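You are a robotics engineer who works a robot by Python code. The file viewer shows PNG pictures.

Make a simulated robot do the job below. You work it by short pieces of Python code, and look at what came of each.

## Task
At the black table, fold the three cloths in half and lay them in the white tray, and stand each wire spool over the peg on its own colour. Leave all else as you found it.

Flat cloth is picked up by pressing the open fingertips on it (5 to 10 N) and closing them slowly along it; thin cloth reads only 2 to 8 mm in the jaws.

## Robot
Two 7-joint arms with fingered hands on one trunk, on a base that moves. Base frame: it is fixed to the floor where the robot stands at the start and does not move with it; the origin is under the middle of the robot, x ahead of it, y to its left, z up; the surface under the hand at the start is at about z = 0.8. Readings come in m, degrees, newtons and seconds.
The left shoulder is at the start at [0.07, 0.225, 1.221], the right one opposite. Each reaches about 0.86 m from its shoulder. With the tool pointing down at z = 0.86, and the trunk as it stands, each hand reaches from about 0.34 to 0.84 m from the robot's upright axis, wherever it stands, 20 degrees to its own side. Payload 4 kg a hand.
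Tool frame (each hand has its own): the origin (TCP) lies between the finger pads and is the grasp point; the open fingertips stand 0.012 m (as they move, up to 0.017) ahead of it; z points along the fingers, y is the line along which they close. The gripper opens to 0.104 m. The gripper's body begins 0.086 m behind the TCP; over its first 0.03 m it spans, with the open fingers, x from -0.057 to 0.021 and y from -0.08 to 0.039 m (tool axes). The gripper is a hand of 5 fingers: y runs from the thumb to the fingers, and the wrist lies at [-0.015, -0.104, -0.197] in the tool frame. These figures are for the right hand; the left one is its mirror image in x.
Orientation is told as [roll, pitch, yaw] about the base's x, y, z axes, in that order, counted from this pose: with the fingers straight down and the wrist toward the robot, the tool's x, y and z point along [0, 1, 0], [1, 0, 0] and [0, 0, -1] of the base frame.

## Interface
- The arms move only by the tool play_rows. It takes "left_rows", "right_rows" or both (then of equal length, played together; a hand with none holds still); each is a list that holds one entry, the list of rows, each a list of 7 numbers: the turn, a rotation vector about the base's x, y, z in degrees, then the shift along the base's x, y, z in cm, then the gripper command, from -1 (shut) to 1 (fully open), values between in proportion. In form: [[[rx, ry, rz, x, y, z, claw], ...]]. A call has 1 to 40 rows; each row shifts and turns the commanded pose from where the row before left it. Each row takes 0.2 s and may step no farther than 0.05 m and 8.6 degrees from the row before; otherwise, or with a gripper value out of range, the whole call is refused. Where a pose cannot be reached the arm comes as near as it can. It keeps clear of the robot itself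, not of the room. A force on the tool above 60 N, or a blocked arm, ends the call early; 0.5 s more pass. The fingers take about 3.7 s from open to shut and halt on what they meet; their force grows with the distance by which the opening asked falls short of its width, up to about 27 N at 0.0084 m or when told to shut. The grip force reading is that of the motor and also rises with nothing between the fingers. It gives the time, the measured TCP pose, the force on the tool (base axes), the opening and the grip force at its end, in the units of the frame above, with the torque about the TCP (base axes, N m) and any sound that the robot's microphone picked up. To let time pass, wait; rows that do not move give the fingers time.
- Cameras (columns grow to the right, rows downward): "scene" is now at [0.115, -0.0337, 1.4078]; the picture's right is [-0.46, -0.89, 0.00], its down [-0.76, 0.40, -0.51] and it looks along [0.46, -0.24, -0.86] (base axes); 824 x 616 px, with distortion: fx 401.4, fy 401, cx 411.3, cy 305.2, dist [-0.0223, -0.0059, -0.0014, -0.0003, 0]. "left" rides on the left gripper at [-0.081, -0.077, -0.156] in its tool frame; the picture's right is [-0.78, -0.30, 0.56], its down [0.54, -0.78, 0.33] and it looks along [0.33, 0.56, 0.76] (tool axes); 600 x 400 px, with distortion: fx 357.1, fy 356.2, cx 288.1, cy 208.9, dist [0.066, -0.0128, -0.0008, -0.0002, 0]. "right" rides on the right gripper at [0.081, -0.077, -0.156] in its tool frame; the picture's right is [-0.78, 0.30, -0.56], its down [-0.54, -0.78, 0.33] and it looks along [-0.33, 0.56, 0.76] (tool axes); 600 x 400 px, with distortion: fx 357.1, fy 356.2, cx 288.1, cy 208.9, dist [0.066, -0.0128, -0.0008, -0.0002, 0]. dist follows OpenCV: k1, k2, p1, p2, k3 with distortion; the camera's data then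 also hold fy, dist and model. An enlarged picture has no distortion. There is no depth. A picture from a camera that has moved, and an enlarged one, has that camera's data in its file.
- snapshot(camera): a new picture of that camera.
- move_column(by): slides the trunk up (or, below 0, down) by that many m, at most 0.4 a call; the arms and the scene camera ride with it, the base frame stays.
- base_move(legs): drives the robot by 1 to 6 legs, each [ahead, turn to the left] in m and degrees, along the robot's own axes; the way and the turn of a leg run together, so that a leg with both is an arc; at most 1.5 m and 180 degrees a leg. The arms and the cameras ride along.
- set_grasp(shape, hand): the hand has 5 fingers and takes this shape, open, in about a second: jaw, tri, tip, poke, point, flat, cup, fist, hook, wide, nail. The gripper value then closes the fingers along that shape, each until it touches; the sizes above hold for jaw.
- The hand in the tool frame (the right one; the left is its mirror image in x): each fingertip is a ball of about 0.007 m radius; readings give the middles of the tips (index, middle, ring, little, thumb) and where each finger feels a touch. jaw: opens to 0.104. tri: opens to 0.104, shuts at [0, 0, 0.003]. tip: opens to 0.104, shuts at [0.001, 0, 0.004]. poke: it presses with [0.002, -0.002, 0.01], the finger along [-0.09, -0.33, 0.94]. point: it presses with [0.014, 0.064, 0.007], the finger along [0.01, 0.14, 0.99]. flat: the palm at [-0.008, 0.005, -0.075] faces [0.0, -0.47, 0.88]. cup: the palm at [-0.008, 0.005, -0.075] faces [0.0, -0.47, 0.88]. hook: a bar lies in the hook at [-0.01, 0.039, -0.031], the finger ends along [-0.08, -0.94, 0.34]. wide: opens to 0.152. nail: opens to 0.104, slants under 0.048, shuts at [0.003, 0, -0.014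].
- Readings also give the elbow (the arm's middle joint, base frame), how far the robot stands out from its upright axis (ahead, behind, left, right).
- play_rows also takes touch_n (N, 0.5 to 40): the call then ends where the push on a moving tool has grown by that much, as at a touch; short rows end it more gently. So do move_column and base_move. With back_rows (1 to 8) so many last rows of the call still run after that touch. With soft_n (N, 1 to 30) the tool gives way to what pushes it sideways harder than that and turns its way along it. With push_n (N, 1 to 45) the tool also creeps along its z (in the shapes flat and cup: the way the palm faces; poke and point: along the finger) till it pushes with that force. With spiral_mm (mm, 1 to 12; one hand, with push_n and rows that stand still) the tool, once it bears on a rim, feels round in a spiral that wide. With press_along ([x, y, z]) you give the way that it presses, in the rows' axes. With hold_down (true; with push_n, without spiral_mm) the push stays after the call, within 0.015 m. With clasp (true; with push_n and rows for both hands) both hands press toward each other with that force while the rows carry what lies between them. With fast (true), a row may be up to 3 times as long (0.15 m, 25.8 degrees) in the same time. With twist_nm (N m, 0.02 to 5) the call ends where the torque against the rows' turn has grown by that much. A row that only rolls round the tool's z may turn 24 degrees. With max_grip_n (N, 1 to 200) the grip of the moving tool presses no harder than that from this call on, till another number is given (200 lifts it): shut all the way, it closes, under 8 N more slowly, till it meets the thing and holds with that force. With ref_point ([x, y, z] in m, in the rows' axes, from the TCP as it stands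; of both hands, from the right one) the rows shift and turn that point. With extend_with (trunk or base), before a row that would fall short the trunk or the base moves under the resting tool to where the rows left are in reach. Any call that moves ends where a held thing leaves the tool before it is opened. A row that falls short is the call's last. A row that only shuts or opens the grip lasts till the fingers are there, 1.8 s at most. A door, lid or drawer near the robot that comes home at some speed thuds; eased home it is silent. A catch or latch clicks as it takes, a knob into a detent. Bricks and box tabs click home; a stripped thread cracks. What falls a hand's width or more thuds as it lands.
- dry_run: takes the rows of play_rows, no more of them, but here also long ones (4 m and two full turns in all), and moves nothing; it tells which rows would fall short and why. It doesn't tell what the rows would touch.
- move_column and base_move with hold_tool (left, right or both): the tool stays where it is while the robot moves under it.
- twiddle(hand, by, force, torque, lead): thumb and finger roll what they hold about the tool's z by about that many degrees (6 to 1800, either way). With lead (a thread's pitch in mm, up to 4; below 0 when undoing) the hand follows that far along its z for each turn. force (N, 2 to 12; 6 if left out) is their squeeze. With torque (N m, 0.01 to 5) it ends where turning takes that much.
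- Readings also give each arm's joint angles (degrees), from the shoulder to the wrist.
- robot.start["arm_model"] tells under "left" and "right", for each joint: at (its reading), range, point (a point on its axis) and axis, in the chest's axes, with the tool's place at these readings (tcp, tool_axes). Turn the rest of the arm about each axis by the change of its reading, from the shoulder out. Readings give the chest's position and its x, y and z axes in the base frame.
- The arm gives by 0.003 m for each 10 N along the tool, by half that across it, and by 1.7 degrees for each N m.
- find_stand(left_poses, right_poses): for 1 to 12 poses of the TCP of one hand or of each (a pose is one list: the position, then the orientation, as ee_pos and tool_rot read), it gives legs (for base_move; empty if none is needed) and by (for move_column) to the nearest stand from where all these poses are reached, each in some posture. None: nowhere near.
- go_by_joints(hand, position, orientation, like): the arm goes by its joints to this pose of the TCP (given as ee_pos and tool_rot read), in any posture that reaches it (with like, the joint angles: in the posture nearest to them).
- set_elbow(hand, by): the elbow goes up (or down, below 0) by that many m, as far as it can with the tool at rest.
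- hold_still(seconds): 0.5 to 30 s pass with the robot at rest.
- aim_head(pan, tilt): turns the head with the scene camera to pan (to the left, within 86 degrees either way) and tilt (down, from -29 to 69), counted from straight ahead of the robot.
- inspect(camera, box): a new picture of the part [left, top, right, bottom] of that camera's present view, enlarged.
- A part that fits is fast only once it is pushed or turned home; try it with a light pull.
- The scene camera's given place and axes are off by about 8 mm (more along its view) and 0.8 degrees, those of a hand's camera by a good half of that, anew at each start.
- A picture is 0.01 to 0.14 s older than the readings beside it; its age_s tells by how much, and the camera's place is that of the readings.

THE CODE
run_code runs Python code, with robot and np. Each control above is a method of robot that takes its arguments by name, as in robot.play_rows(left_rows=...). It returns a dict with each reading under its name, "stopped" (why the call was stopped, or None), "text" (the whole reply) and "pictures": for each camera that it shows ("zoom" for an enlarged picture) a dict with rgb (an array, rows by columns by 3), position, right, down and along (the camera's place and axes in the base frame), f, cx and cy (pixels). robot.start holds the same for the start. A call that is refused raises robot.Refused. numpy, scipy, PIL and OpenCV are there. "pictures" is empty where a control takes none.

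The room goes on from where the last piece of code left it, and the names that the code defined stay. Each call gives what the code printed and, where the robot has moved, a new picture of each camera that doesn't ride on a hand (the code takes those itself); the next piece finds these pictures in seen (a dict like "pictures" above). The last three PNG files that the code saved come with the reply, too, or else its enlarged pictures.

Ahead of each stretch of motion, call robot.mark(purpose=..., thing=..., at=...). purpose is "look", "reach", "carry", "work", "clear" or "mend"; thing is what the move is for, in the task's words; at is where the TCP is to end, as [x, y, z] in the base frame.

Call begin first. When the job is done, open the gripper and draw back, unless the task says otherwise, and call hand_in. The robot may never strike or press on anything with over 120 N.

Request:
begin()

```text
The code runs in /workdir/runs/start0.
time: 0.0
left_ee_pos: [0.5099, 0.0746, 1.0031]
left_tool_rot: [0.0, -0.1, 0.2]
left_wrist_force: [0.0, 0.0, 0.0]
left_wrist_torque: [0.0, 0.0, 0.0]
left_grip_width: 0.1037
left_finger_force: 0.1
left_shape: jaw
left_fingertips: [[-0.0056, 0.0573, 0.0033], [0.0111, 0.0587, 0.0042], [0.0278, 0.0603, -0.0001], [0.0434, 0.0572, -0.0196], [0.0004, -0.0597, 0.0028]]
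left_joint angles: [67.9, 31.7, -69.4, 118.5, 40.1, -98.0, 73.8]
left_elbow: [0.342, 0.382, 1.119]
right_ee_pos: [0.4166, -0.3157, 0.9645]
right_tool_rot: [0.0, 0.1, -0.1]
right_wrist_force: [0.0, 0.0, 0.0]
right_wrist_torque: [0.0, 0.0, 0.0]
right_grip_width: 0.1037
right_finger_force: 0.1
right_shape: jaw
right_fingertips: [[0.0057, 0.0587, 0.0031], [-0.0113, 0.0589, 0.0038], [-0.0286, 0.0591, -0.0005], [-0.0424, 0.0571, -0.0187], [-0.0003, -0.0593, 0.0016]]
right_joint angles: [35.1, 86.9, -47.9, 137.3, 47.3, -61.6, 60.0]
right_elbow: [0.1, -0.554, 1.202]
trunk travel left (down, up): [-0.716, 0.224]
robot x, y, heading: [0.0001, 0.0019, 0.1]
stands out: [0.58, 0.27, 0.45, 0.62]
chest position: [0.0002, -0.0001, 1.2213]
chest axes: [[1.0, 0.0, -0.0002], [0.0, 1.0, 0.0001], [0.0002, -0.0001, 1.0]]
head pan, tilt: [-27.4, 59.2]
at 0 s; pictures: scene
```

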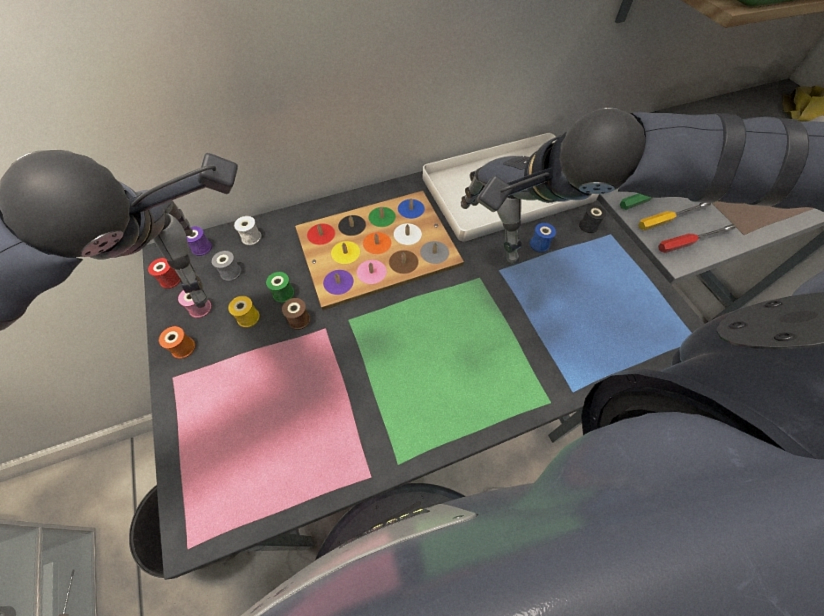

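```python
import numpy as np, cv2, json
from PIL import Image
print(robot.start.keys())
for k,v in robot.start.items():
    if k not in ('pictures','text'): print(k, v)
p=robot.start['pictures']['scene']
print({k:v for k,v in p.items() if k!='rgb'})
def save(p,name):
    Image.fromarray(np.asarray(p['rgb']).astype(np.uint8)).save(name)
z1=robot.inspect(camera='scene',box=[130,190,330,370])['pictures']['zoom']
z2=robot.inspect(camera='scene',box=[280,170,480,320])['pictures']['zoom']
z3=robot.inspect(camera='scene',box=[410,110,650,290])['pictures']['zoom']
print({k:v for k,v in z1.items() if k!='rgb'}, z1['rgb'].shape)
save(z1,'z1.png');save(z2,'z2.png');save(z3,'z3.png')
```

```text
dict_keys(['stopped', 'text', 'time', 'left_ee_pos', 'left_tool_rot', 'left_wrist_force', 'left_wrist_torque', 'left_grip_width', 'left_finger_force', 'left_shape', 'left_fingertips', 'left_joint angles', 'left_elbow', 'right_ee_pos', 'right_tool_rot', 'right_wrist_force', 'right_wrist_torque', 'right_grip_width', 'right_finger_force', 'right_shape', 'right_fingertips', 'right_joint angles', 'right_elbow', 'trunk travel left (down, up)', 'robot x, y, heading', 'stands out', 'chest position', 'chest axes', 'head pan, tilt', 'pictures', 'arm_model'])
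stopped None
time 0.0
left_ee_pos [0.5099, 0.0746, 1.0031]
left_tool_rot [0.0, -0.1, 0.2]
left_wrist_force [0.0, 0.0, 0.0]
left_wrist_torque [0.0, 0.0, 0.0]
left_grip_width 0.1037
left_finger_force 0.1
left_shape jaw
left_fingertips [[-0.0056, 0.0573, 0.0033], [0.0111, 0.0587, 0.0042], [0.0278, 0.0603, -0.0001], [0.0434, 0.0572, -0.0196], [0.0004, -0.0597, 0.0028]]
left_joint angles [67.9, 31.7, -69.4, 118.5, 40.1, -98.0, 73.8]
left_elbow [0.342, 0.382, 1.119]
right_ee_pos [0.4166, -0.3157, 0.9645]
right_tool_rot [0.0, 0.1, -0.1]
right_wrist_force [0.0, 0.0, 0.0]
right_wrist_torque [0.0, 0.0, 0.0]
right_grip_width 0.1037
right_finger_force 0.1
right_shape jaw
right_fingertips [[0.0057, 0.0587, 0.0031], [-0.0113, 0.0589, 0.0038], [-0.0286, 0.0591, -0.0005], [-0.0424, 0.0571, -0.0187], [-0.0003, -0.0593, 0.0016]]
right_joint angles [35.1, 86.9, -47.9, 137.3, 47.3, -61.6, 60.0]
right_elbow [0.1, -0.554, 1.202]
trunk travel left (down, up) [-0.716, 0.224]
robot x, y, heading [0.0001, 0.0019, 0.1]
stands out [0.58, 0.27, 0.45, 0.62]
chest position [0.0002, -0.0001, 1.2213]
chest axes [[1.0, 0.0, -0.0002], [0.0, 1.0, 0.0001], [0.0002, -0.0001, 1.0]]
head pan, tilt [-27.4, 59.2]
arm_model {'left': {'at': [67.93, 31.65, -69.36, 118.48, 40.12, -97.97, 73.76], 'range': [[-66.0, 170.0], [-23.0, 147.0], [-147.0, 147.0], [2.0, 144.0], [-164.0, 164.0], [-115.0, 115.0], [-172.0, 172.0]], 'point': [[0.0698, 0.1551, 0.0001], [0.0698, 0.2251, 0.0001], [0.1479, 0.2771, -0.0316], [0.3419, 0.3824, -0.1026], [0.3753, 0.2897, -0.0794], [0.4049, 0.0894, -0.0208], [0.438, 0.0895, -0.0647]], 'axis': [[0.0, -1.0, 0.0001], [0.3756, 0.0001, 0.9268], [-0.7889, -0.5248, 0.3198], [-0.18, -0.3002, -0.9367], [-0.1403, 0.9504, -0.2776], [-0.7651, -0.282, -0.5789], [-0.603, -0.0018, 0.7978]], 'slides': [False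, False, False, False, False, False, False], 'tcp': [0.5096, 0.0747, -0.2179], 'tool_axes': [[-0.0031, 1.0, -0.0001], [1.0, 0.0031, 0.0015], [0.0015, -0.0001, -1.0]]}, 'right': {'at': [35.15, 86.86, -47.94, 137.28, 47.28, -61.56, 60.03], 'range': [[-66.0, 170.0], [-23.0, 147.0], [-147.0, 147.0], [2.0, 144.0], [-164.0, 164.0], [-115.0, 115.0], [-172.0, 172.0]], 'point': [[0.0698, -0.1549, 0.0001], [0.0698, -0.2249, 0.0001], [0.0729, -0.3237, -0.0043], [0.0997, -0.5536, -0.0191], [0.1777, -0.491, -0.0345], [0.3122, -0.3305, -0.059], [0.3453, -0.3306, -0.103]], 'axis': [[0.0, -1.0, 0.0001], [-0.8176, -0.0001, -0.5758], [0.0315, -0.9985, -0.0447], [0.2218, -0.0366, 0.9744], [0.6379, 0.7612, -0.1166], [0.6923, -0.5005, 0.5198], [0.6004, -0.0001, -0.7997]], 'slides': [False, False, False, False, False, False, False], 'tcp': [0.4163, -0.3155, -0.2565], 'tool_axes': [[0.0009, 1.0, 0.0006], [1.0, -0.0009, -0.0017], [-0.0017, 0.0006, -1.0]]}}
{'position': array([ 0.115 , -0.0337,  1.4078]), 'right': array([-0.4602, -0.8878,  0.    ]), 'down': array([-0.7623,  0.3951, -0.5126]), 'along': array([ 0.4551, -0.2358, -0.8586]), 'f': 401.4, 'cx': 411.3, 'cy': 305.2, 'fy': 401.0, 'dist': array([-0.0223, -0.0059, -0.0014, -0.0003,  0.    ]), 'model': 'radial', 'age_s': 0.11}
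{'position': array([ 0.115 , -0.0337,  1.4078]), 'right': array([-0.4602, -0.8878,  0.    ]), 'down': array([-0.7623,  0.3951, -0.5126]), 'along': array([ 0.4551, -0.2358, -0.8586]), 'f': 1347.4, 'cx': 1027.2, 'cy': 391.3, 'age_s': 0.11} (613, 824, 3)
at 0 s; pictures: z1.png, z2.png, z3.png
```

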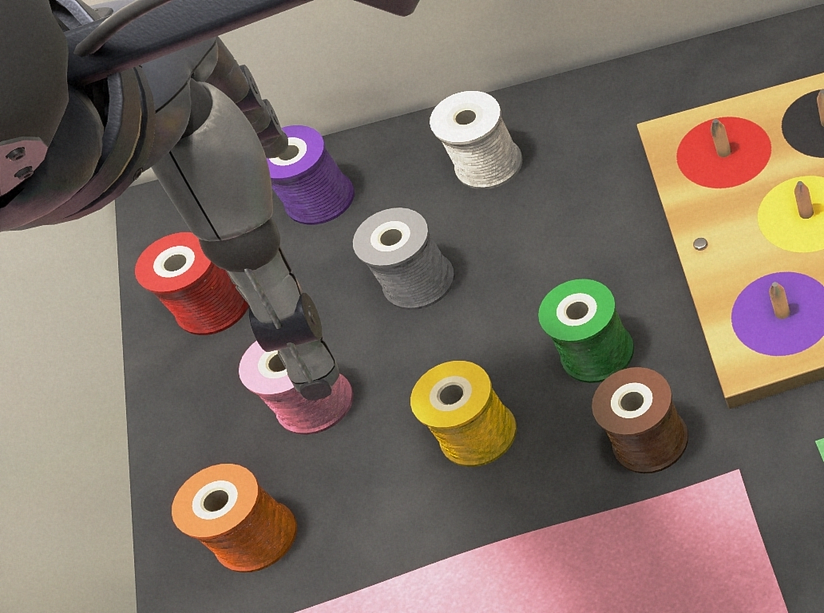

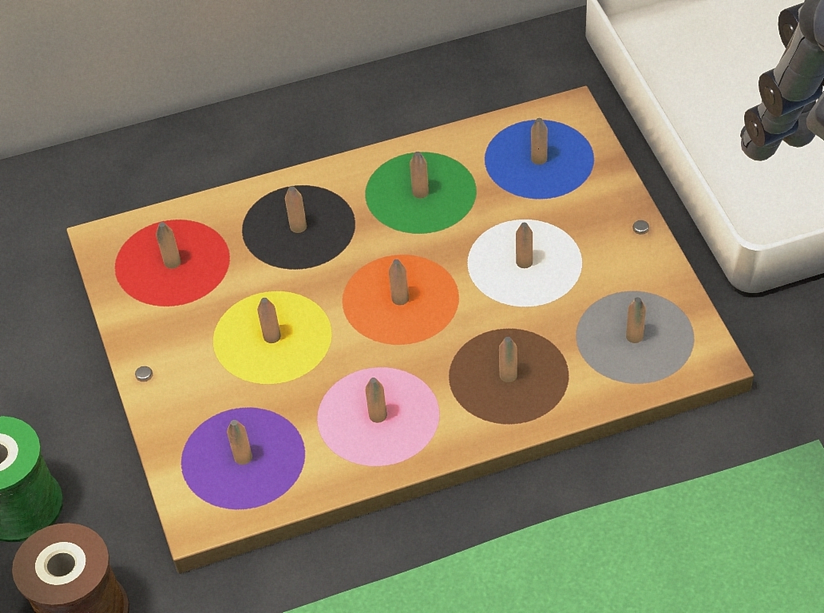

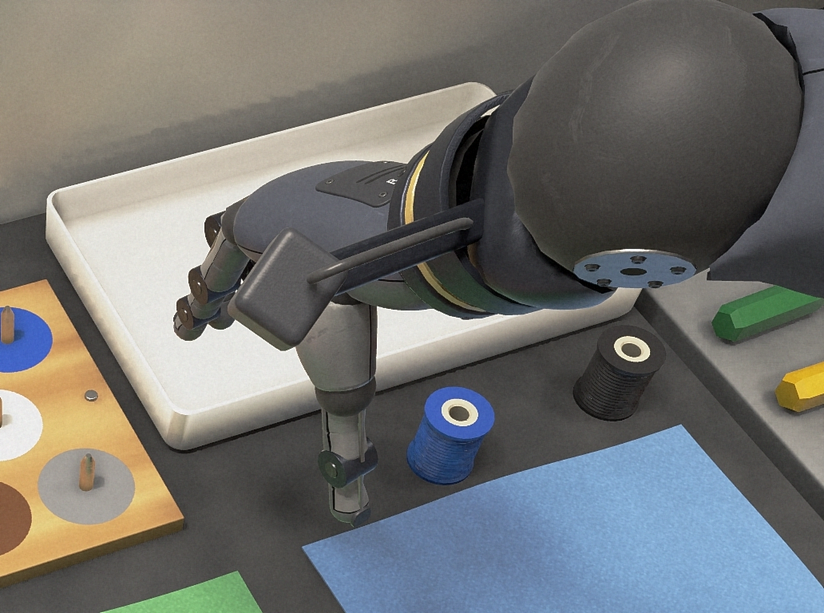

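```python
L0=robot.snapshot(camera='left')['pictures']['left']
R0=robot.snapshot(camera='right')['pictures']['right']
S0=robot.snapshot(camera='scene')['pictures']['scene']
for p in (L0,R0): print({k:v for k,v in p.items() if k!='rgb'})
def save(p,name,s=1):
    im=Image.fromarray(np.asarray(p['rgb']).astype(np.uint8))
    if s!=1: im=im.resize((int(im.width*s),int(im.height*s)),Image.LANCZOS)
    im.save(name)
save(L0,'L0.png',2);save(R0,'R0.png',2);save(S0,'S0.png',2)
```

```text
{'position': array([ 0.4314, -0.0064,  1.1574]), 'right': array([-0.294 , -0.7775, -0.556 ]), 'down': array([-0.7781,  0.5324, -0.3332]), 'along': array([ 0.5551,  0.3346, -0.7614]), 'f': 357.1, 'cx': 288.1, 'cy': 208.9, 'fy': 356.2, 'dist': array([ 0.066 , -0.0128, -0.0008, -0.0002,  0.    ]), 'model': 'radial', 'age_s': 0.095}
{'position': array([ 0.3406, -0.2342,  1.1203]), 'right': array([ 0.2966, -0.7761,  0.5564]), 'down': array([-0.7785, -0.534 , -0.3299]), 'along': array([ 0.5531, -0.3353, -0.7626]), 'f': 357.1, 'cx': 288.1, 'cy': 208.9, 'fy': 356.2, 'dist': array([ 0.066 , -0.0128, -0.0008, -0.0002,  0.    ]), 'model': 'radial', 'age_s': 0.087}
at 0 s; pictures: L0.png, R0.png, S0.png
```

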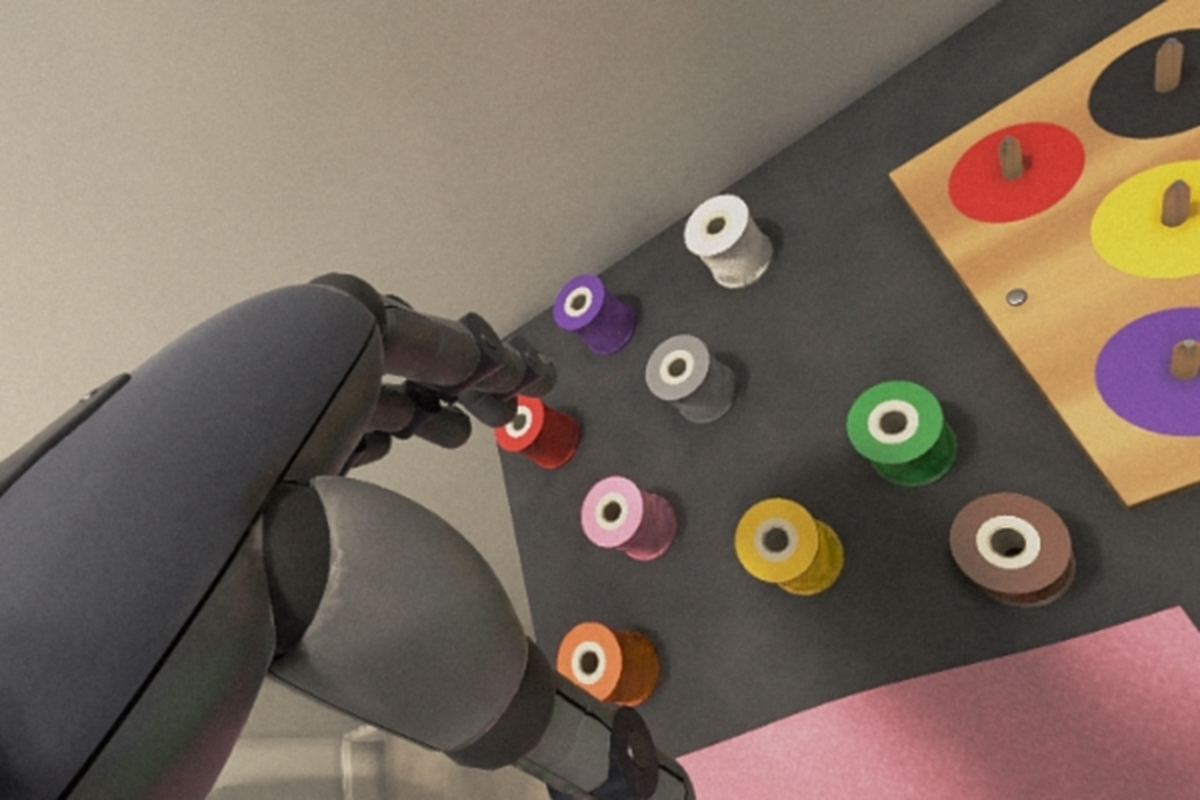

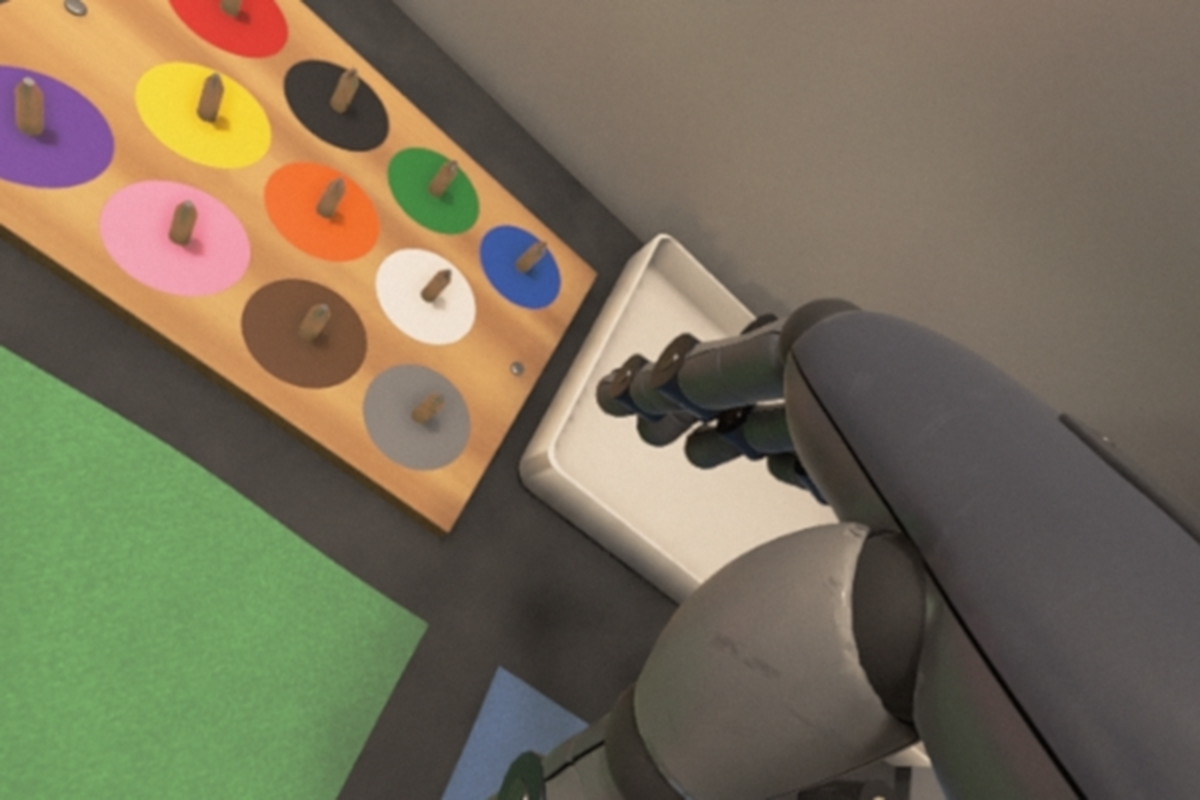

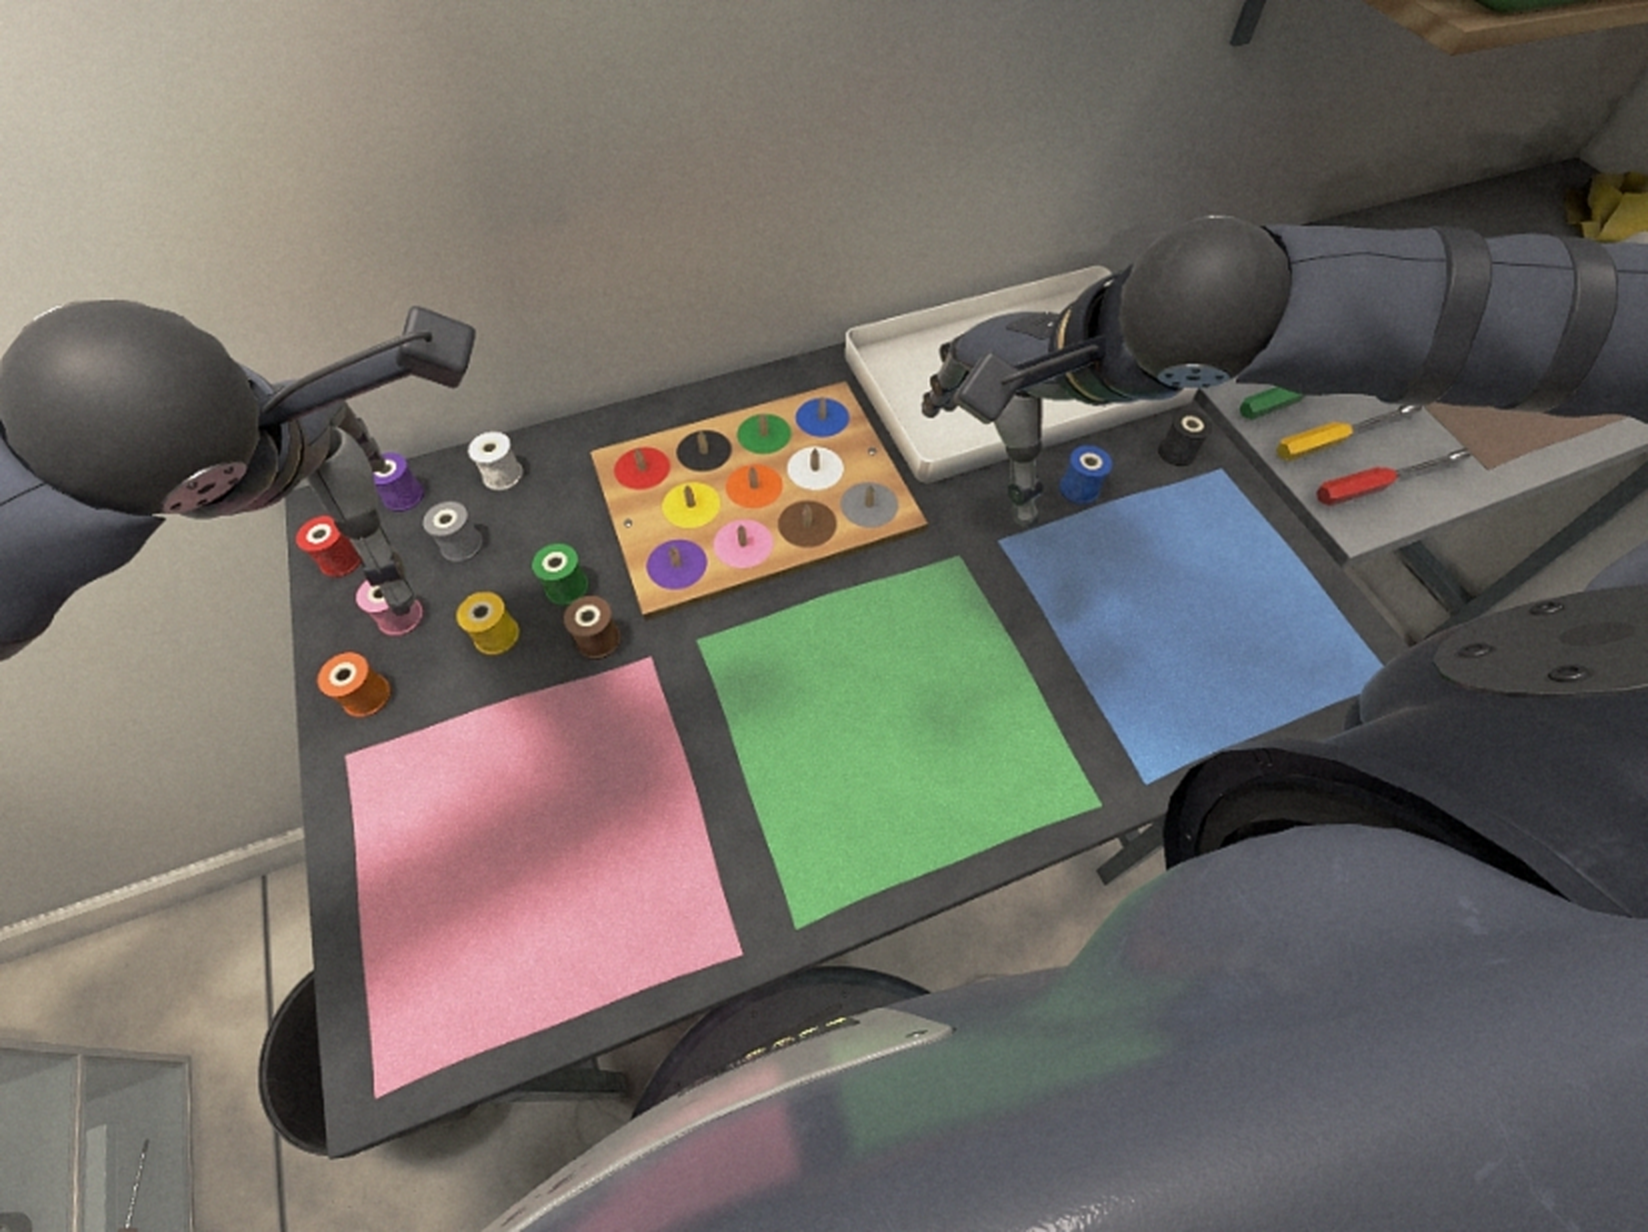

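```python
from scipy.spatial.transform import Rotation as Rot
from scipy.optimize import least_squares
def camR(p):
    R=np.stack([p['right'],p['down'],p['along']],1).astype(float)
    U,_,Vt=np.linalg.svd(R); return U@Vt
def K(p): return np.array([[p['f'],0,p['cx']],[0,p.get('fy',p['f']),p['cy']],[0,0,1.]])
def ray(p,uv):
    d=np.asarray(p.get('dist',np.zeros(5)),float)
    x=cv2.undistortPoints(np.array(uv,float).reshape(1,1,2),K(p),d).ravel()
    v=camR(p)@np.array([x[0],x[1],1]); return np.asarray(p['position'],float),v/np.linalg.norm(v)
def onz(p,uv,z):
    o,v=ray(p,uv); return o+v*(z-o[2])/v[2]
def proj(p,X):
    X=np.atleast_2d(np.asarray(X,float)); Xc=(X-p['position'])@camR(p)
    d=np.asarray(p.get('dist',np.zeros(5)),float)
    return cv2.projectPoints(Xc,np.zeros(3),np.zeros(3),K(p),d)[0].reshape(-1,2)
def tri(obs):
    A=np.zeros((3,3));b=np.zeros(3);rs=[ray(p,uv) for p,uv in obs]
    for o,v in rs:
        M=np.eye(3)-np.outer(v,v);A+=M;b+=M@o
    X=np.linalg.solve(A,b)
    return X,[float(np.linalg.norm((np.eye(3)-np.outer(v,v))@(X-o))) for o,v in rs]
np.set_printoptions(precision=4,suppress=True,linewidth=160)
h=lambda a:(np.array(a,float)+0.5)/2-0.5
print('pink FR',tri([(S0,h((652,657))),(L0,h((1181,607)))]))
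print('green FR',tri([(S0,h((960,557))),(R0,h((427,624)))]))
print('blue FL',tri([(S0,h((999,541))),(R0,h((499,666)))]))
print('board FL',tri([(S0,h((590,451))),(L0,h((889,174)))]))
print('board FR',tri([(S0,h((841,382))),(R0,h((597,273)))]))
print('board NR',tri([(S0,h((926,522))),(R0,h((449,531)))]))
for n,a,b in [('white',(489,447),(716,225)),('gray',(445,519),(677,367)),('green',(555,562),(894,421)),('brown',(588,616),(1008,541)),('yellow',(481,611),(776,540)),('orange',(343,675),(589,662)),('red',(319,535),(519,421))]:
    print(n,tri([(S0,h(a)),(L0,h(b))]))
for n,c in dict(pink=[(346,755),(652,657),(742,954),(376,1097)],green=[(697,640),(960,557),(1101,805),(798,928)],blue=[(999,541),(1222,470),(1385,670),(1146,783)],table=[(330,1158),(287,500),(840,345),(1410,640),(1200,400)]).items():
    print(n,[onz(S0,h(q),0.8)[:2] for q in c])
for q in [(846,335),(1100,266),(920,470),(1200,385)]:
    print('tray',onz(S0,h(q),0.83))
print('trayFL',tri([(S0,h((848,333))),(R0,h((662,236)))]))
print('trayNL',tri([(S0,h((921,468))),(R0,h((553,452)))]))
```

```text
pink FR (array([ 0.4636, -0.0504,  0.8002]), [0.0005251169226726104, 0.0005251169226725554])
green FR (array([ 0.4299, -0.3406,  0.7996]), [0.0016204811517379182, 0.0016204811517377942])
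blue FL (array([ 0.4258, -0.3792,  0.8057]), [0.0013948133101704984, 0.001394813310170549])
board FL (array([ 0.7094, -0.0785,  0.8007]), [0.0006418721784268718, 0.0006418721784268613])
board FR (array([ 0.6955, -0.3567,  0.7844]), [0.0005478552723833515, 0.0005478552723832597])
board NR (array([ 0.4688, -0.3266,  0.8144]), [0.002508159461309488, 0.0025081594613095364])
white (array([0.7178, 0.0085, 0.8423]), [0.0015764316142795783, 0.0015764316142795804])
gray (array([0.6467, 0.0639, 0.8489]), [0.0005446398304407652, 0.0005446398304407697])
green (array([ 0.5647, -0.008 ,  0.8403]), [0.00016596695180002313, 0.00016596695180002568])
brown (array([ 0.5008, -0.0159,  0.8396]), [0.00011640831770893976, 0.00011640831770892814])
yellow (array([0.5403, 0.0604, 0.8473]), [3.1506916875549604e-05, 3.150691687556372e-05])
orange (array([0.5329, 0.1722, 0.8456]), [0.0014023828859092732, 0.0014023828859091366])
red (array([0.6787, 0.1652, 0.8498]), [0.0005291586838611902, 0.0005291586838613658])
pink [array([0.4933, 0.2018]), array([ 0.4636, -0.0499]), array([ 0.2128, -0.0199]), array([0.2412, 0.2316])]
green [array([ 0.4612, -0.0905]), array([ 0.4305, -0.3389]), array([ 0.1826, -0.3109]), array([ 0.2103, -0.0628])]
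blue [array([ 0.4291, -0.381 ]), array([ 0.3994, -0.6269]), array([ 0.1631, -0.6001]), array([ 0.1803, -0.3533])]
table [array([0.2199, 0.2662]), array([0.7881, 0.2045]), array([ 0.7316, -0.3743]), array([ 0.1738, -0.6428]), array([ 0.484 , -0.6724])]
tray [ 0.7118 -0.3703  0.83  ]
tray [ 0.6819 -0.6823  0.83  ]
tray [ 0.5161 -0.3438  0.83  ]
tray [ 0.4822 -0.6552  0.83  ]
trayFL (array([ 0.7102, -0.3715,  0.8329]), [0.0004654627479318917, 0.00046546274793183716])
trayNL (array([ 0.581 , -0.394 ,  0.7407]), [0.0009059174459537062, 0.0009059174459539143])
at 0 s; pictures: none, as the robot has not moved
```

```python
def zoom(cam,box,name=None):
    z=robot.inspect(camera=cam,box=[int(b) for b in box])['pictures']['zoom']
    if name: save(z,name)
    return z
za=zoom('scene',[150,300,430,570],'z1.png')
zb=zoom('scene',[330,250,600,480],'z2.png')
zc=zoom('right',[240,90,440,320],'z3.png')
print([m for m in dir(robot) if not m.startswith('_')])
```

```text
['Refused', 'start']
at 0 s; pictures: z1.png, z2.png, z3.png
```

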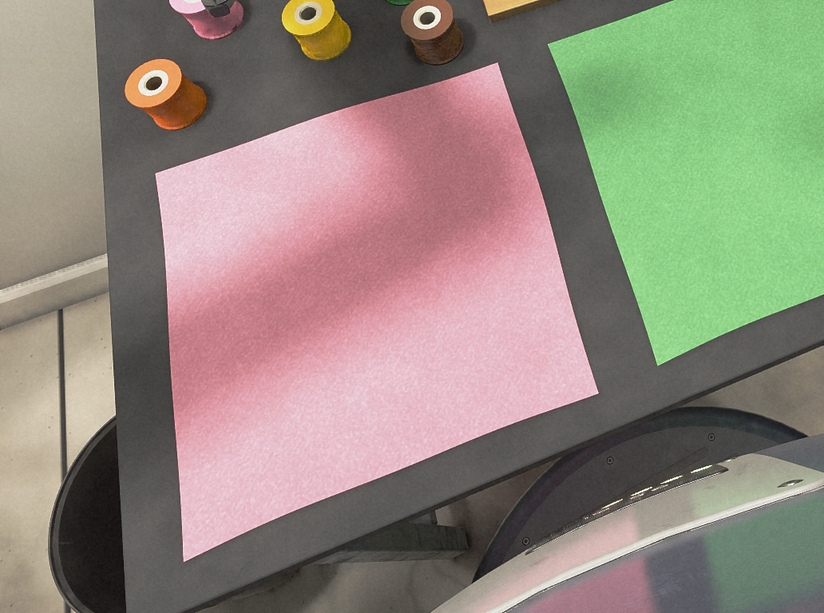

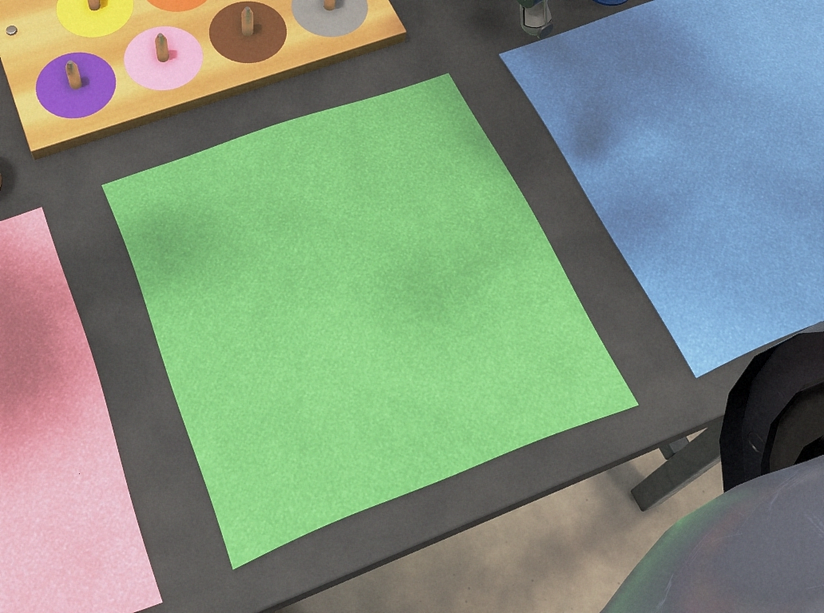

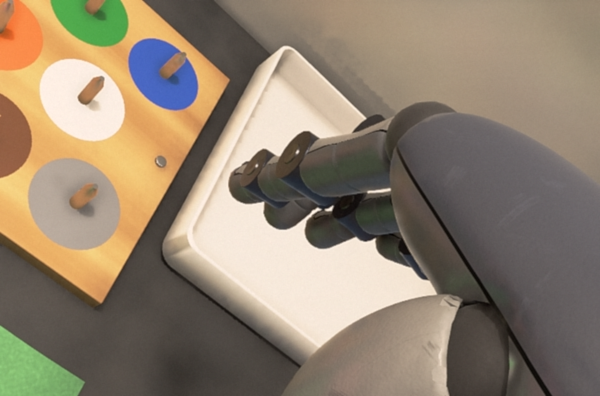

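```python
TH=np.radians(-6.7)
U=np.array([np.cos(TH),np.sin(TH),0]);V=np.array([-np.sin(TH),np.cos(TH),0]);Z=np.array([0,0,1.])
def T(u,v,z): return u*U+v*V+z*Z
def toT(X): X=np.asarray(X); return np.array([X@U,X@V,X[2]])
def rect(p,z,u0,u1,v0,v1,res=0.001,grid=0.05,name=None):
    us=np.arange(u1,u0,-res);vs=np.arange(v1,v0,-res)
    UU,VV=np.meshgrid(us,vs,indexing='ij')
    X=UU[...,None]*U+VV[...,None]*V+z*Z
    Xc=(X.reshape(-1,3)-p['position'])@camR(p)
    x=Xc[:,0]/Xc[:,2];y=Xc[:,1]/Xc[:,2];d=np.asarray(p.get('dist',np.zeros(5)));r2=x*x+y*y
    k=1+d[0]*r2+d[1]*r2*r2
    xd=x*k+2*d[2]*x*y+d[3]*(r2+2*x*x);yd=y*k+d[2]*(r2+2*y*y)+2*d[3]*x*y
    mx=(p['f']*xd+p['cx']);my=(p.get('fy',p['f'])*yd+p['cy'])
    bad=(Xc[:,2]<=0)|(r2>3); mx[bad]=-10
    im=cv2.remap(np.asarray(p['rgb']).astype(np.uint8),mx.reshape(UU.shape).astype(np.float32),my.reshape(UU.shape).astype(np.float32),cv2.INTER_CUBIC)
    raw=im.copy()
    if grid:
        ov=im.copy()
        for u in np.arange(np.ceil(u0/grid)*grid,u1,grid):
            r=int(round((u1-u)/res));cv2.line(ov,(0,r),(im.shape[1],r),(0,255,255),1);cv2.putText(im,'%.2f'%u,(2,r-2),0,0.4,(255,255,0),1);cv2.putText(ov,'%.2f'%u,(2,r-2),0,0.4,(255,255,0),1)
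        for v in np.arange(np.ceil(v0/grid)*grid,v1,grid):
            c=int(round((v1-v)/res));cv2.line(ov,(c,0),(c,im.shape[0]),(0,255,255),1);cv2.putText(im,'%.2f'%v,(c+2,12),0,0.4,(255,255,0),1);cv2.putText(ov,'%.2f'%v,(c+2,12),0,0.4,(255,255,0),1)
        im=cv2.addWeighted(im,0.7,ov,0.3,0)
    if name: Image.fromarray(im).save(name)
    return raw
rect(S0,0.8,0.1,0.85,-0.75,0.35,res=0.0008,name='r1.png')
for q in [(0,958),(300,865)]: print('baseboard foot',toT(onz(S0,h(q),0.0)))
for q in [(0,930),(300,830)]: print('baseboard top',toT(onz(S0,h(q),0.08)))
for q in [(635,1110),(700,1020),(830,968),(930,993)]: print('base',onz(S0,h(q),0.25),onz(S0,h(q),0.1))
for q in [(625,1080),(520,1090),(1105,878),(1150,840)]: print('leg foot',toT(onz(S0,h(q),0.03)))
for q in [(262,1070),(310,975),(325,1150)]: print('bin',toT(onz(S0,h(q),0.3)))
```

```text
baseboard foot [0.7545 1.2143 0.    ]
baseboard foot [0.7429 0.7154 0.    ]
baseboard top [0.7652 1.149  0.08  ]
baseboard top [0.768  0.6708 0.08  ]
base [0.1964 0.1858 0.25  ] [0.207  0.2143 0.1   ]
base [0.253  0.0743 0.25  ] [0.2709 0.0883 0.1   ]
base [ 0.2314 -0.1044  0.25  ] [ 0.2465 -0.1136  0.1   ]
base [ 0.1435 -0.2069  0.25  ] [ 0.1472 -0.2293  0.1   ]
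leg foot [0.2271 0.2551 0.03  ]
leg foot [0.2682 0.4055 0.03  ]
leg foot [ 0.2317 -0.5682  0.03  ]
leg foot [ 0.2594 -0.6737  0.03  ]
bin [0.3667 0.6174 0.3   ]
bin [0.4593 0.5538 0.3   ]
bin [0.2545 0.55   0.3   ]
at 0 s; pictures: r1.png
```

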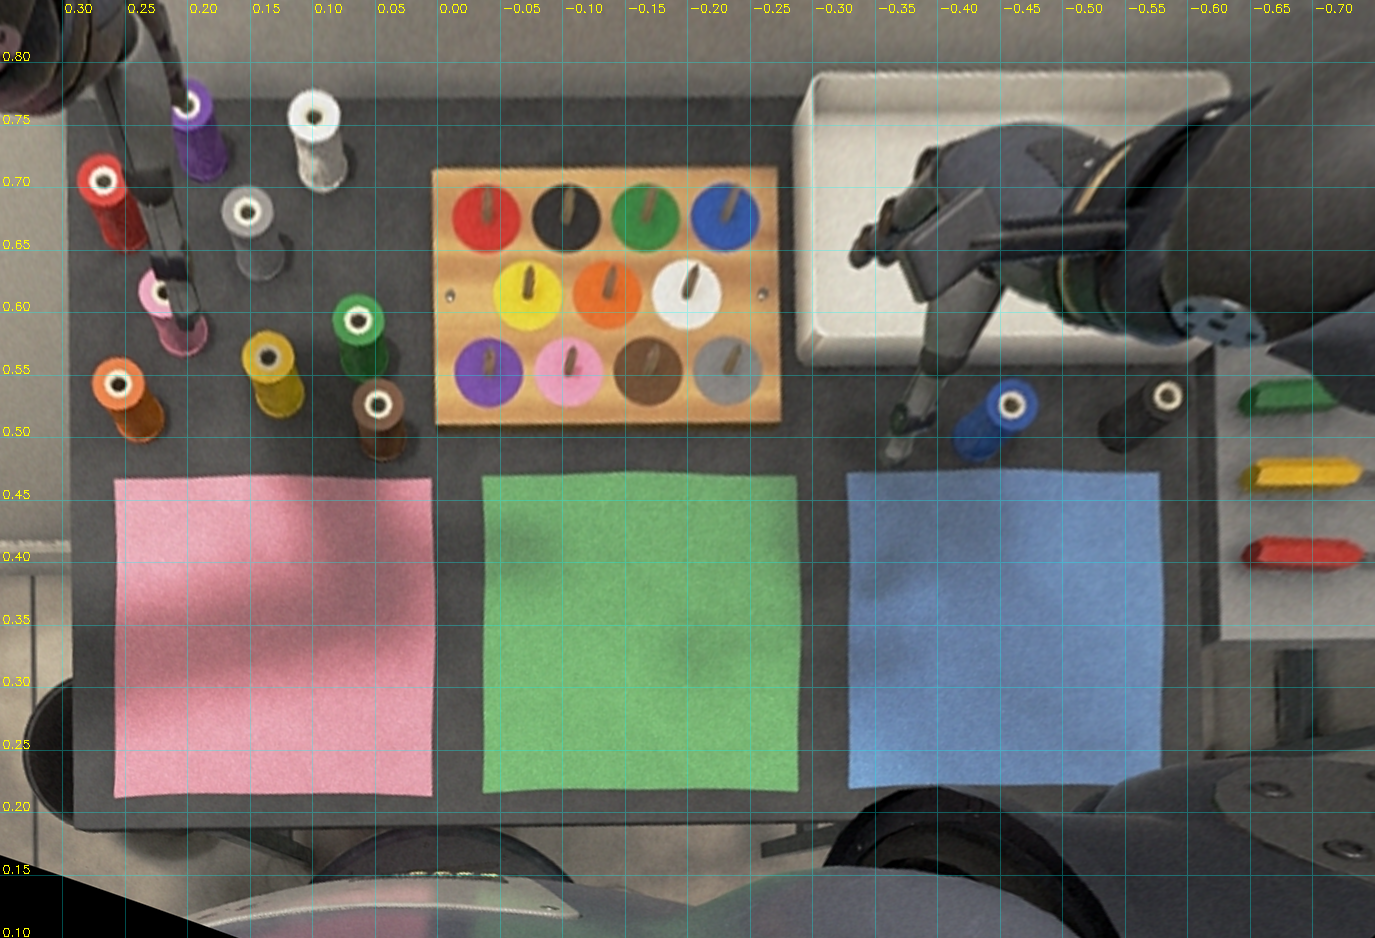

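```python
R0m=np.array([[0,1,0],[1,0,0],[0,0,-1.]]).T
def Rrpy(rpy): return Rot.from_euler('xyz',rpy,degrees=True).as_matrix()@R0m
def rpy(R): return Rot.from_matrix(R@R0m.T).as_euler('xyz',degrees=True)
def RT(roll=0,pitch=0,yaw=0): return Rrpy([roll,pitch,yaw+np.degrees(TH)])
ST=dict(robot.start)
def upd(r):
    for k,v in r.items():
        if k not in('pictures',): ST[k]=v
    return r
def pose(hand): return np.array(ST[hand+'_ee_pos'],float),Rrpy(ST[hand+'_tool_rot'])
def rowbetween(a,b,claw):
    rv=Rot.from_matrix(b[1]@a[1].T).as_rotvec(degrees=True)
    return [float(x) for x in list(rv)+list((b[0]-a[0])*100)+[claw]]
def emul(P,stand):
    # pose P (world) as it would look from stand (x,y,heading,dz), mapped to the present base pose
    x,y,hd,dz=stand; cx,cy,ch=ST['robot x, y, heading']
    Ra=Rot.from_euler('z',ch-hd,degrees=True).as_matrix()
    return Ra@(P[0]-np.array([x,y,dz]))+np.array([cx,cy,0]),Ra@P[1]
def dry(Ls=None,Rs=None,stand=None):
    kw={}
    for hand,Ps in(('left',Ls),('right',Rs)):
        if Ps is None: continue
        a=pose(hand);rows=[]
        for P in Ps:
            b=emul(P,stand) if stand is not None else P
            rows.append(rowbetween(a,b,0));a=b
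        kw[hand+'_rows']=[rows]
    return robot.dry_run(**kw)
def pair(u,v,z,half=0.1,pitch=0,roll=0,yaw=0):
    return (T(u,v+half,z),RT(-roll,pitch,-yaw)),(T(u,v-half,z),RT(roll,pitch,yaw))
CL=dict(pink=(0.341,0.131),green=(0.343,-0.162),blue=(0.346,-0.453))
l1,r1=pair(*CL['pink'],0.95);l2,r2=pair(*CL['pink'],0.81)
d=dry([l1,l2],[r1,r2]);print(d.keys());print(d['text'])
l1,r1=pair(*CL['green'],0.95);l2,r2=pair(*CL['green'],0.81)
d=dry([l1,l2],[r1,r2]);print(d['text'])
```

```text
dict_keys(['stopped', 'text', 'left hand would fall short', 'right hand would fall short', 'left fingertips at the last pose, as now bent (base frame)', 'right fingertips at the last pose, as now bent (base frame)', 'pictures'])
left hand would fall short: row 1, 2 (row 1: joint 4 at its end (1 is at the shoulder); short by 0.043 m and 2.0 degrees; another posture of the arm reaches the last pose; with extend_with the robot looks for a place from which the rows are in reach)
right hand would fall short: row 1, 2 (row 1: joint 4 at its end (1 is at the shoulder); short by 0.244 m and 5.0 degrees; another posture of the arm reaches the last pose; with extend_with the robot looks for a place from which the rows are in reach)
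left fingertips at the last pose, as now bent (base frame): [[0.422, 0.177, 0.807], [0.425, 0.194, 0.806], [0.428, 0.21, 0.81], [0.427, 0.226, 0.829], [0.307, 0.197, 0.808]]
right fingertips at the last pose, as now bent (base frame): [[0.401, -0.01, 0.807], [0.4, -0.027, 0.806], [0.398, -0.043, 0.81], [0.394, -0.058, 0.829], [0.284, -0.002, 0.808]]
right hand would fall short: row 1, 2 (row 1: joint 4 at its end (1 is at the shoulder); short by 0.073 m and 4.0 degrees; another posture of the arm reaches the last pose; with extend_with the robot looks for a place from which the rows are in reach)
left fingertips at the last pose, as now bent (base frame): [[0.39, -0.114, 0.807], [0.393, -0.098, 0.806], [0.396, -0.081, 0.81], [0.395, -0.066, 0.829], [0.275, -0.095, 0.808]]
right fingertips at the last pose, as now bent (base frame): [[0.368, -0.301, 0.807], [0.367, -0.318, 0.806], [0.365, -0.335, 0.81], [0.362, -0.349, 0.829], [0.251, -0.293, 0.808]]
at 0 s; pictures: scene
```

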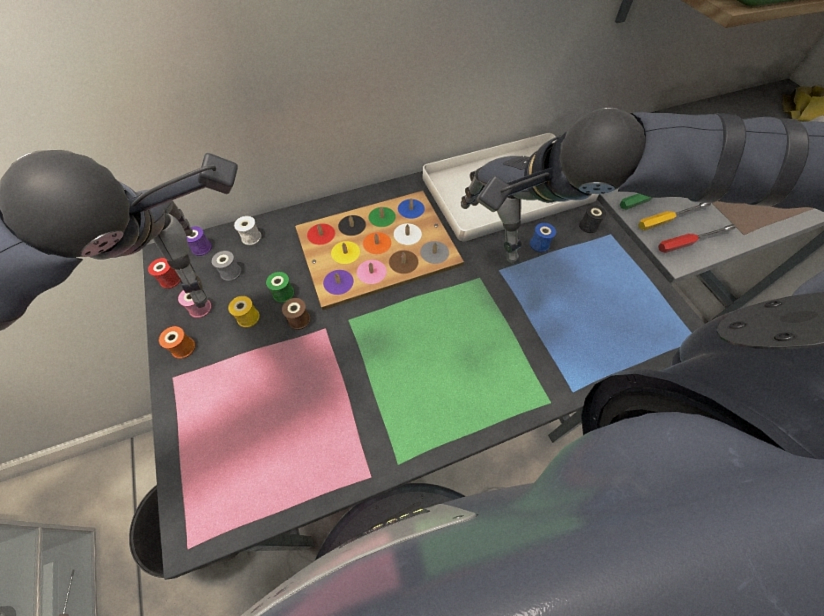

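```python
AM=robot.start['arm_model']
def fk(hand,q,full=False):
    m=AM[hand];R=np.eye(3);t=np.zeros(3);pts=[];axs=[]
    for i in range(7):
        a=np.array(m['axis'][i]);a=a/np.linalg.norm(a);p=np.array(m['point'][i])
        pts.append(R@p+t);axs.append(R@a)
        Ri=Rot.from_rotvec(a*np.radians(q[i]-m['at'][i])).as_matrix()
        t=R@(p-Ri@p)+t;R=R@Ri
    P=R@np.array(m['tcp'])+t;Rt=R@np.array(m['tool_axes']).T
    return (P,Rt,np.array(pts),np.array(axs)) if full else (P,Rt)
def ik(hand,P,q0,margin=4,it=60):
    rg=np.array(AM[hand]['range']);lo=rg[:,0]+margin;hi=rg[:,1]-margin
    q=np.clip(np.array(q0,float),lo,hi)
    for _ in range(it):
        p,R,pts,axs=fk(hand,q,True)
        e=np.r_[P[0]-p,0.2*Rot.from_matrix(P[1]@R.T).as_rotvec()]
        if np.linalg.norm(e)<3e-4: break
        J=np.vstack([np.cross(axs,p-pts).T,0.2*axs.T])
        for k in range(3):
            dq=np.degrees(J.T@np.linalg.solve(J@J.T+1e-4*np.eye(6),e))
            bl=((q<=lo+1e-6)&(dq<0))|((q>=hi-1e-6)&(dq>0))
            if not bl.any(): break
            J[:,bl]=0
        s=min(1,10/np.abs(dq).max());q=np.clip(q+s*dq,lo,hi)
    return q,np.linalg.norm(e)
def inchest(P,stand):
    x,y,hd,dz=stand;Ra=Rot.from_euler('z',-hd,degrees=True).as_matrix()
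    return Ra@(P[0]-np.array([x,y,1.2213+dz])),Ra@P[1]
def standT(u,v,hd,dz=0): p=T(u,v,0);return (p[0],p[1],hd+np.degrees(TH),dz)
print(fk('left',ST['left_joint angles']))
for hand in('left','right'):
    q=np.array(ST[hand+'_joint angles'])
    for q4 in (2,144):
        q[3]=q4;_,_,pts,_=fk(hand,q,True);print(hand,q4,np.linalg.norm(pts[5]-pts[1]))
qL0=np.array(ST['left_joint angles']);qR0=np.array(ST['right_joint angles'])
mir=qL0.copy()
def chk(stand,Ps):
    l,r=Ps
    ql,el=ik('left',inchest(l,stand),qL0);qr,er=ik('right',inchest(r,stand),[55,45,-65,120,42,-85,70])
    return el,er,ql,qr
for du in(-0.05,-0.1,-0.15):
  for dz in(-0.1,0,0.1):
    for dv in(0,0.15,0.3):
        el,er,ql,qr=chk(standT(du,0,0,dz),pair(0.343,dv,0.81))
        print(du,dz,dv,'%.3f %.3f'%(el,er),ql.round(),qr.round())
```

```text
(array([ 0.5095,  0.0752, -0.2184]), array([[-0.0043,  1.    ,  0.0009],
       [ 1.    ,  0.0043,  0.0007],
       [ 0.0007,  0.0009, -1.    ]]))
left 2 0.6406594456933318
left 144 0.23660112176060755
right 2 0.6406498008495223
right 144 0.23650371568277592
-0.05 -0.1 0 0.000 0.000 [ 53.  40. -81. 137.  22. -99.  86.] [  49.   40.  -77.  137.   21. -100.   83.]
-0.05 -0.1 0.15 0.006 0.000 [ 45.  74. -71. 140.  30. -70.  73.] [  54.   10.  -83.  119.   19. -110.   90.]
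-0.05 -0.1 0.3 0.000 0.000 [ 43.  99. -73. 129.  42. -37.  58.] [  57.  -15.  -86.   91.   19. -107.   91.]
-0.05 0 0 0.000 0.000 [ 44.  40. -88. 126.   8. -86.  88.] [ 38.  40. -82. 126.   6. -87.  84.]
-0.05 0 0.15 0.000 0.000 [ 38.  69. -81. 130.  10. -62.  82.] [ 44.  12. -88. 110.   7. -98.  89.]
-0.05 0 0.3 0.000 0.000 [ 35.  88. -79. 119.  17. -32.  75.] [ 47. -14. -91.  81.  10. -95.  92.]
-0.05 0.1 0 0.000 0.000 [ 37.  37. -92. 110.  -2. -74.  92.] [ 30.  37. -85. 110.  -4. -73.  87.]
-0.05 0.1 0.15 0.000 0.000 [ 31.  60. -85. 113.  -2. -53.  89.] [ 35.  11. -91.  95.  -2. -83.  91.]
-0.05 0.1 0.3 0.000 0.000 [ 26.  76. -80. 104.  -2. -27.  89.] [ 38. -16. -94.  65.   2. -81.  93.]
-0.1 -0.1 0 0.000 0.000 [ 56.  40. -78. 129.  26. -93.  81.] [ 52.  39. -74. 129.  25. -94.  78.]
-0.1 -0.1 0.15 0.000 0.000 [ 50.  69. -71. 133.  33. -70.  69.] [  56.   11.  -80.  112.   22. -104.   85.]
-0.1 -0.1 0.3 0.000 0.000 [ 46.  91. -69. 121.  48. -42.  50.] [  59.  -15.  -83.   84.   21. -100.   87.]
-0.1 0 0 0.000 0.000 [ 47.  39. -85. 119.  13. -81.  84.] [ 42.  38. -79. 119.  12. -82.  80.]
-0.1 0 0.15 0.000 0.000 [ 41.  64. -78. 122.  17. -60.  76.] [ 47.  12. -85. 103.  11. -92.  85.]
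-0.1 0 0.3 0.000 0.000 [ 39.  82. -76. 112.  29. -33.  63.] [ 50. -14. -88.  74.  12. -89.  88.]
-0.1 0.1 0 0.000 0.000 [ 39.  35. -89. 104.   3. -69.  88.] [ 34.  34. -82. 104.   2. -69.  83.]
-0.1 0.1 0.15 0.000 0.000 [ 35.  56. -83. 106.   5. -50.  83.] [ 39.  10. -88.  88.   2. -78.  87.]
-0.1 0.1 0.3 0.000 0.000 [ 32.  71. -79.  97.  12. -26.  76.] [ 41. -17. -91.  57.   5. -74.  90.]
-0.15 -0.1 0 0.000 0.000 [ 58.  38. -76. 120.  29. -88.  76.] [ 54.  37. -72. 120.  28. -89.  73.]
-0.15 -0.1 0.15 0.000 0.000 [ 53.  64. -69. 123.  37. -68.  64.] [ 59.  11. -78. 104.  24. -97.  80.]
-0.15 -0.1 0.3 0.000 0.000 [ 50.  83. -67. 113.  53. -46.  44.] [ 62. -15. -81.  75.  22. -93.  82.]
-0.15 0 0 0.000 0.000 [ 49.  36. -82. 110.  18. -76.  79.] [ 45.  36. -77. 110.  16. -77.  75.]
-0.15 0 0.15 0.000 0.000 [ 45.  59. -76. 113.  23. -58.  70.] [ 50.  11. -82.  95.  14. -86.  81.]
-0.15 0 0.3 0.000 0.000 [ 43.  75. -75. 103.  38. -35.  53.] [ 53. -16. -85.  65.  14. -82.  83.]
-0.15 0.1 0 0.000 0.000 [ 42.  32. -86.  95.   8. -64.  83.] [ 38.  31. -80.  95.   7. -65.  78.]
-0.15 0.1 0.15 0.000 0.000 [ 39.  52. -81.  98.  12. -47.  76.] [ 42.   8. -85.  80.   6. -72.  83.]
-0.15 0.1 0.3 0.000 0.005 [ 37.  65. -79.  89.  24. -26.  63.] [ 45. -19. -90.  48.   9. -66.  87.]
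at 0 s; pictures: none, as the robot has not moved
```

```python
def wrist(hand,P):
    s=1 if hand=='right' else -1
    return P[0]+P[1]@np.array([-0.015*s,-0.104,-0.197])
def swd(hand,P,stand):
    p,R=inchest(P,stand);s=-1 if hand=='right' else 1
    return np.linalg.norm(wrist(hand,(p,R))-np.array([0.0698,0.225*s,0]))
TRV=-0.437
def picks(c): 
    u,v=CL[c];return [pair(u,v,0.81),pair(u+0.01,v,0.91),pair(u+0.08,v,0.96)]
trayP=[pair(0.715,TRV,0.95,pitch=-28),pair(0.72,TRV,0.90,pitch=-28),pair(0.63,TRV,0.83,pitch=-28)]
res=[]
for u in np.arange(-0.12,0.001,0.01):
  for v in np.arange(-0.34,-0.1,0.02):
    for hd in range(-24,9,4):
      for dz in(-0.09,-0.06,-0.03,0):
        s=standT(u,v,hd,dz)
        ds=[swd(hh,P,s) for pr in picks('green')+picks('blue')+trayP for hh,P in zip(('left','right'),pr)]
        res.append((min(min(ds)-0.2366,0.6406-max(ds)),u,v,hd,dz,min(ds),max(ds)))
res.sort(reverse=True)
for r in res[:12]: print(np.round(r,3))
print()
for vv in(-0.12,-0.16,-0.2,-0.24,-0.28):
    print(np.round([r for r in res if abs(r[2]-vv)<1e-6][0],3))
```

```text
[ 0.04  -0.09  -0.34  -4.    -0.03   0.277  0.6  ]
[ 0.04  -0.08  -0.34  -4.     0.     0.279  0.6  ]
[ 0.039 -0.1   -0.34  -4.    -0.06   0.279  0.602]
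[ 0.038 -0.1   -0.34  -4.    -0.09   0.275  0.596]
[ 0.037 -0.09  -0.34   0.    -0.09   0.273  0.603]
[ 0.036 -0.11  -0.34  -4.    -0.09   0.284  0.605]
[ 0.034 -0.07  -0.34  -4.     0.     0.27   0.592]
[ 0.034 -0.08  -0.34   0.    -0.03   0.275  0.607]
[ 0.034 -0.07  -0.34   0.     0.     0.277  0.607]
[ 0.034 -0.1   -0.32  -4.    -0.09   0.27   0.603]
[ 0.033 -0.09  -0.32  -4.    -0.03   0.273  0.607]
[ 0.033 -0.08  -0.32  -4.     0.     0.274  0.607]

[  0.002  -0.03   -0.12  -12.      0.      0.24    0.638]
[  0.005  -0.06   -0.16  -12.      0.      0.243   0.636]
[ 0.009 -0.06  -0.2   -8.     0.     0.245  0.629]
[ 0.016 -0.06  -0.24  -4.     0.     0.253  0.624]
[ 0.024 -0.07  -0.28  -4.     0.     0.26   0.615]
at 0 s; pictures: none, as the robot has not moved
```

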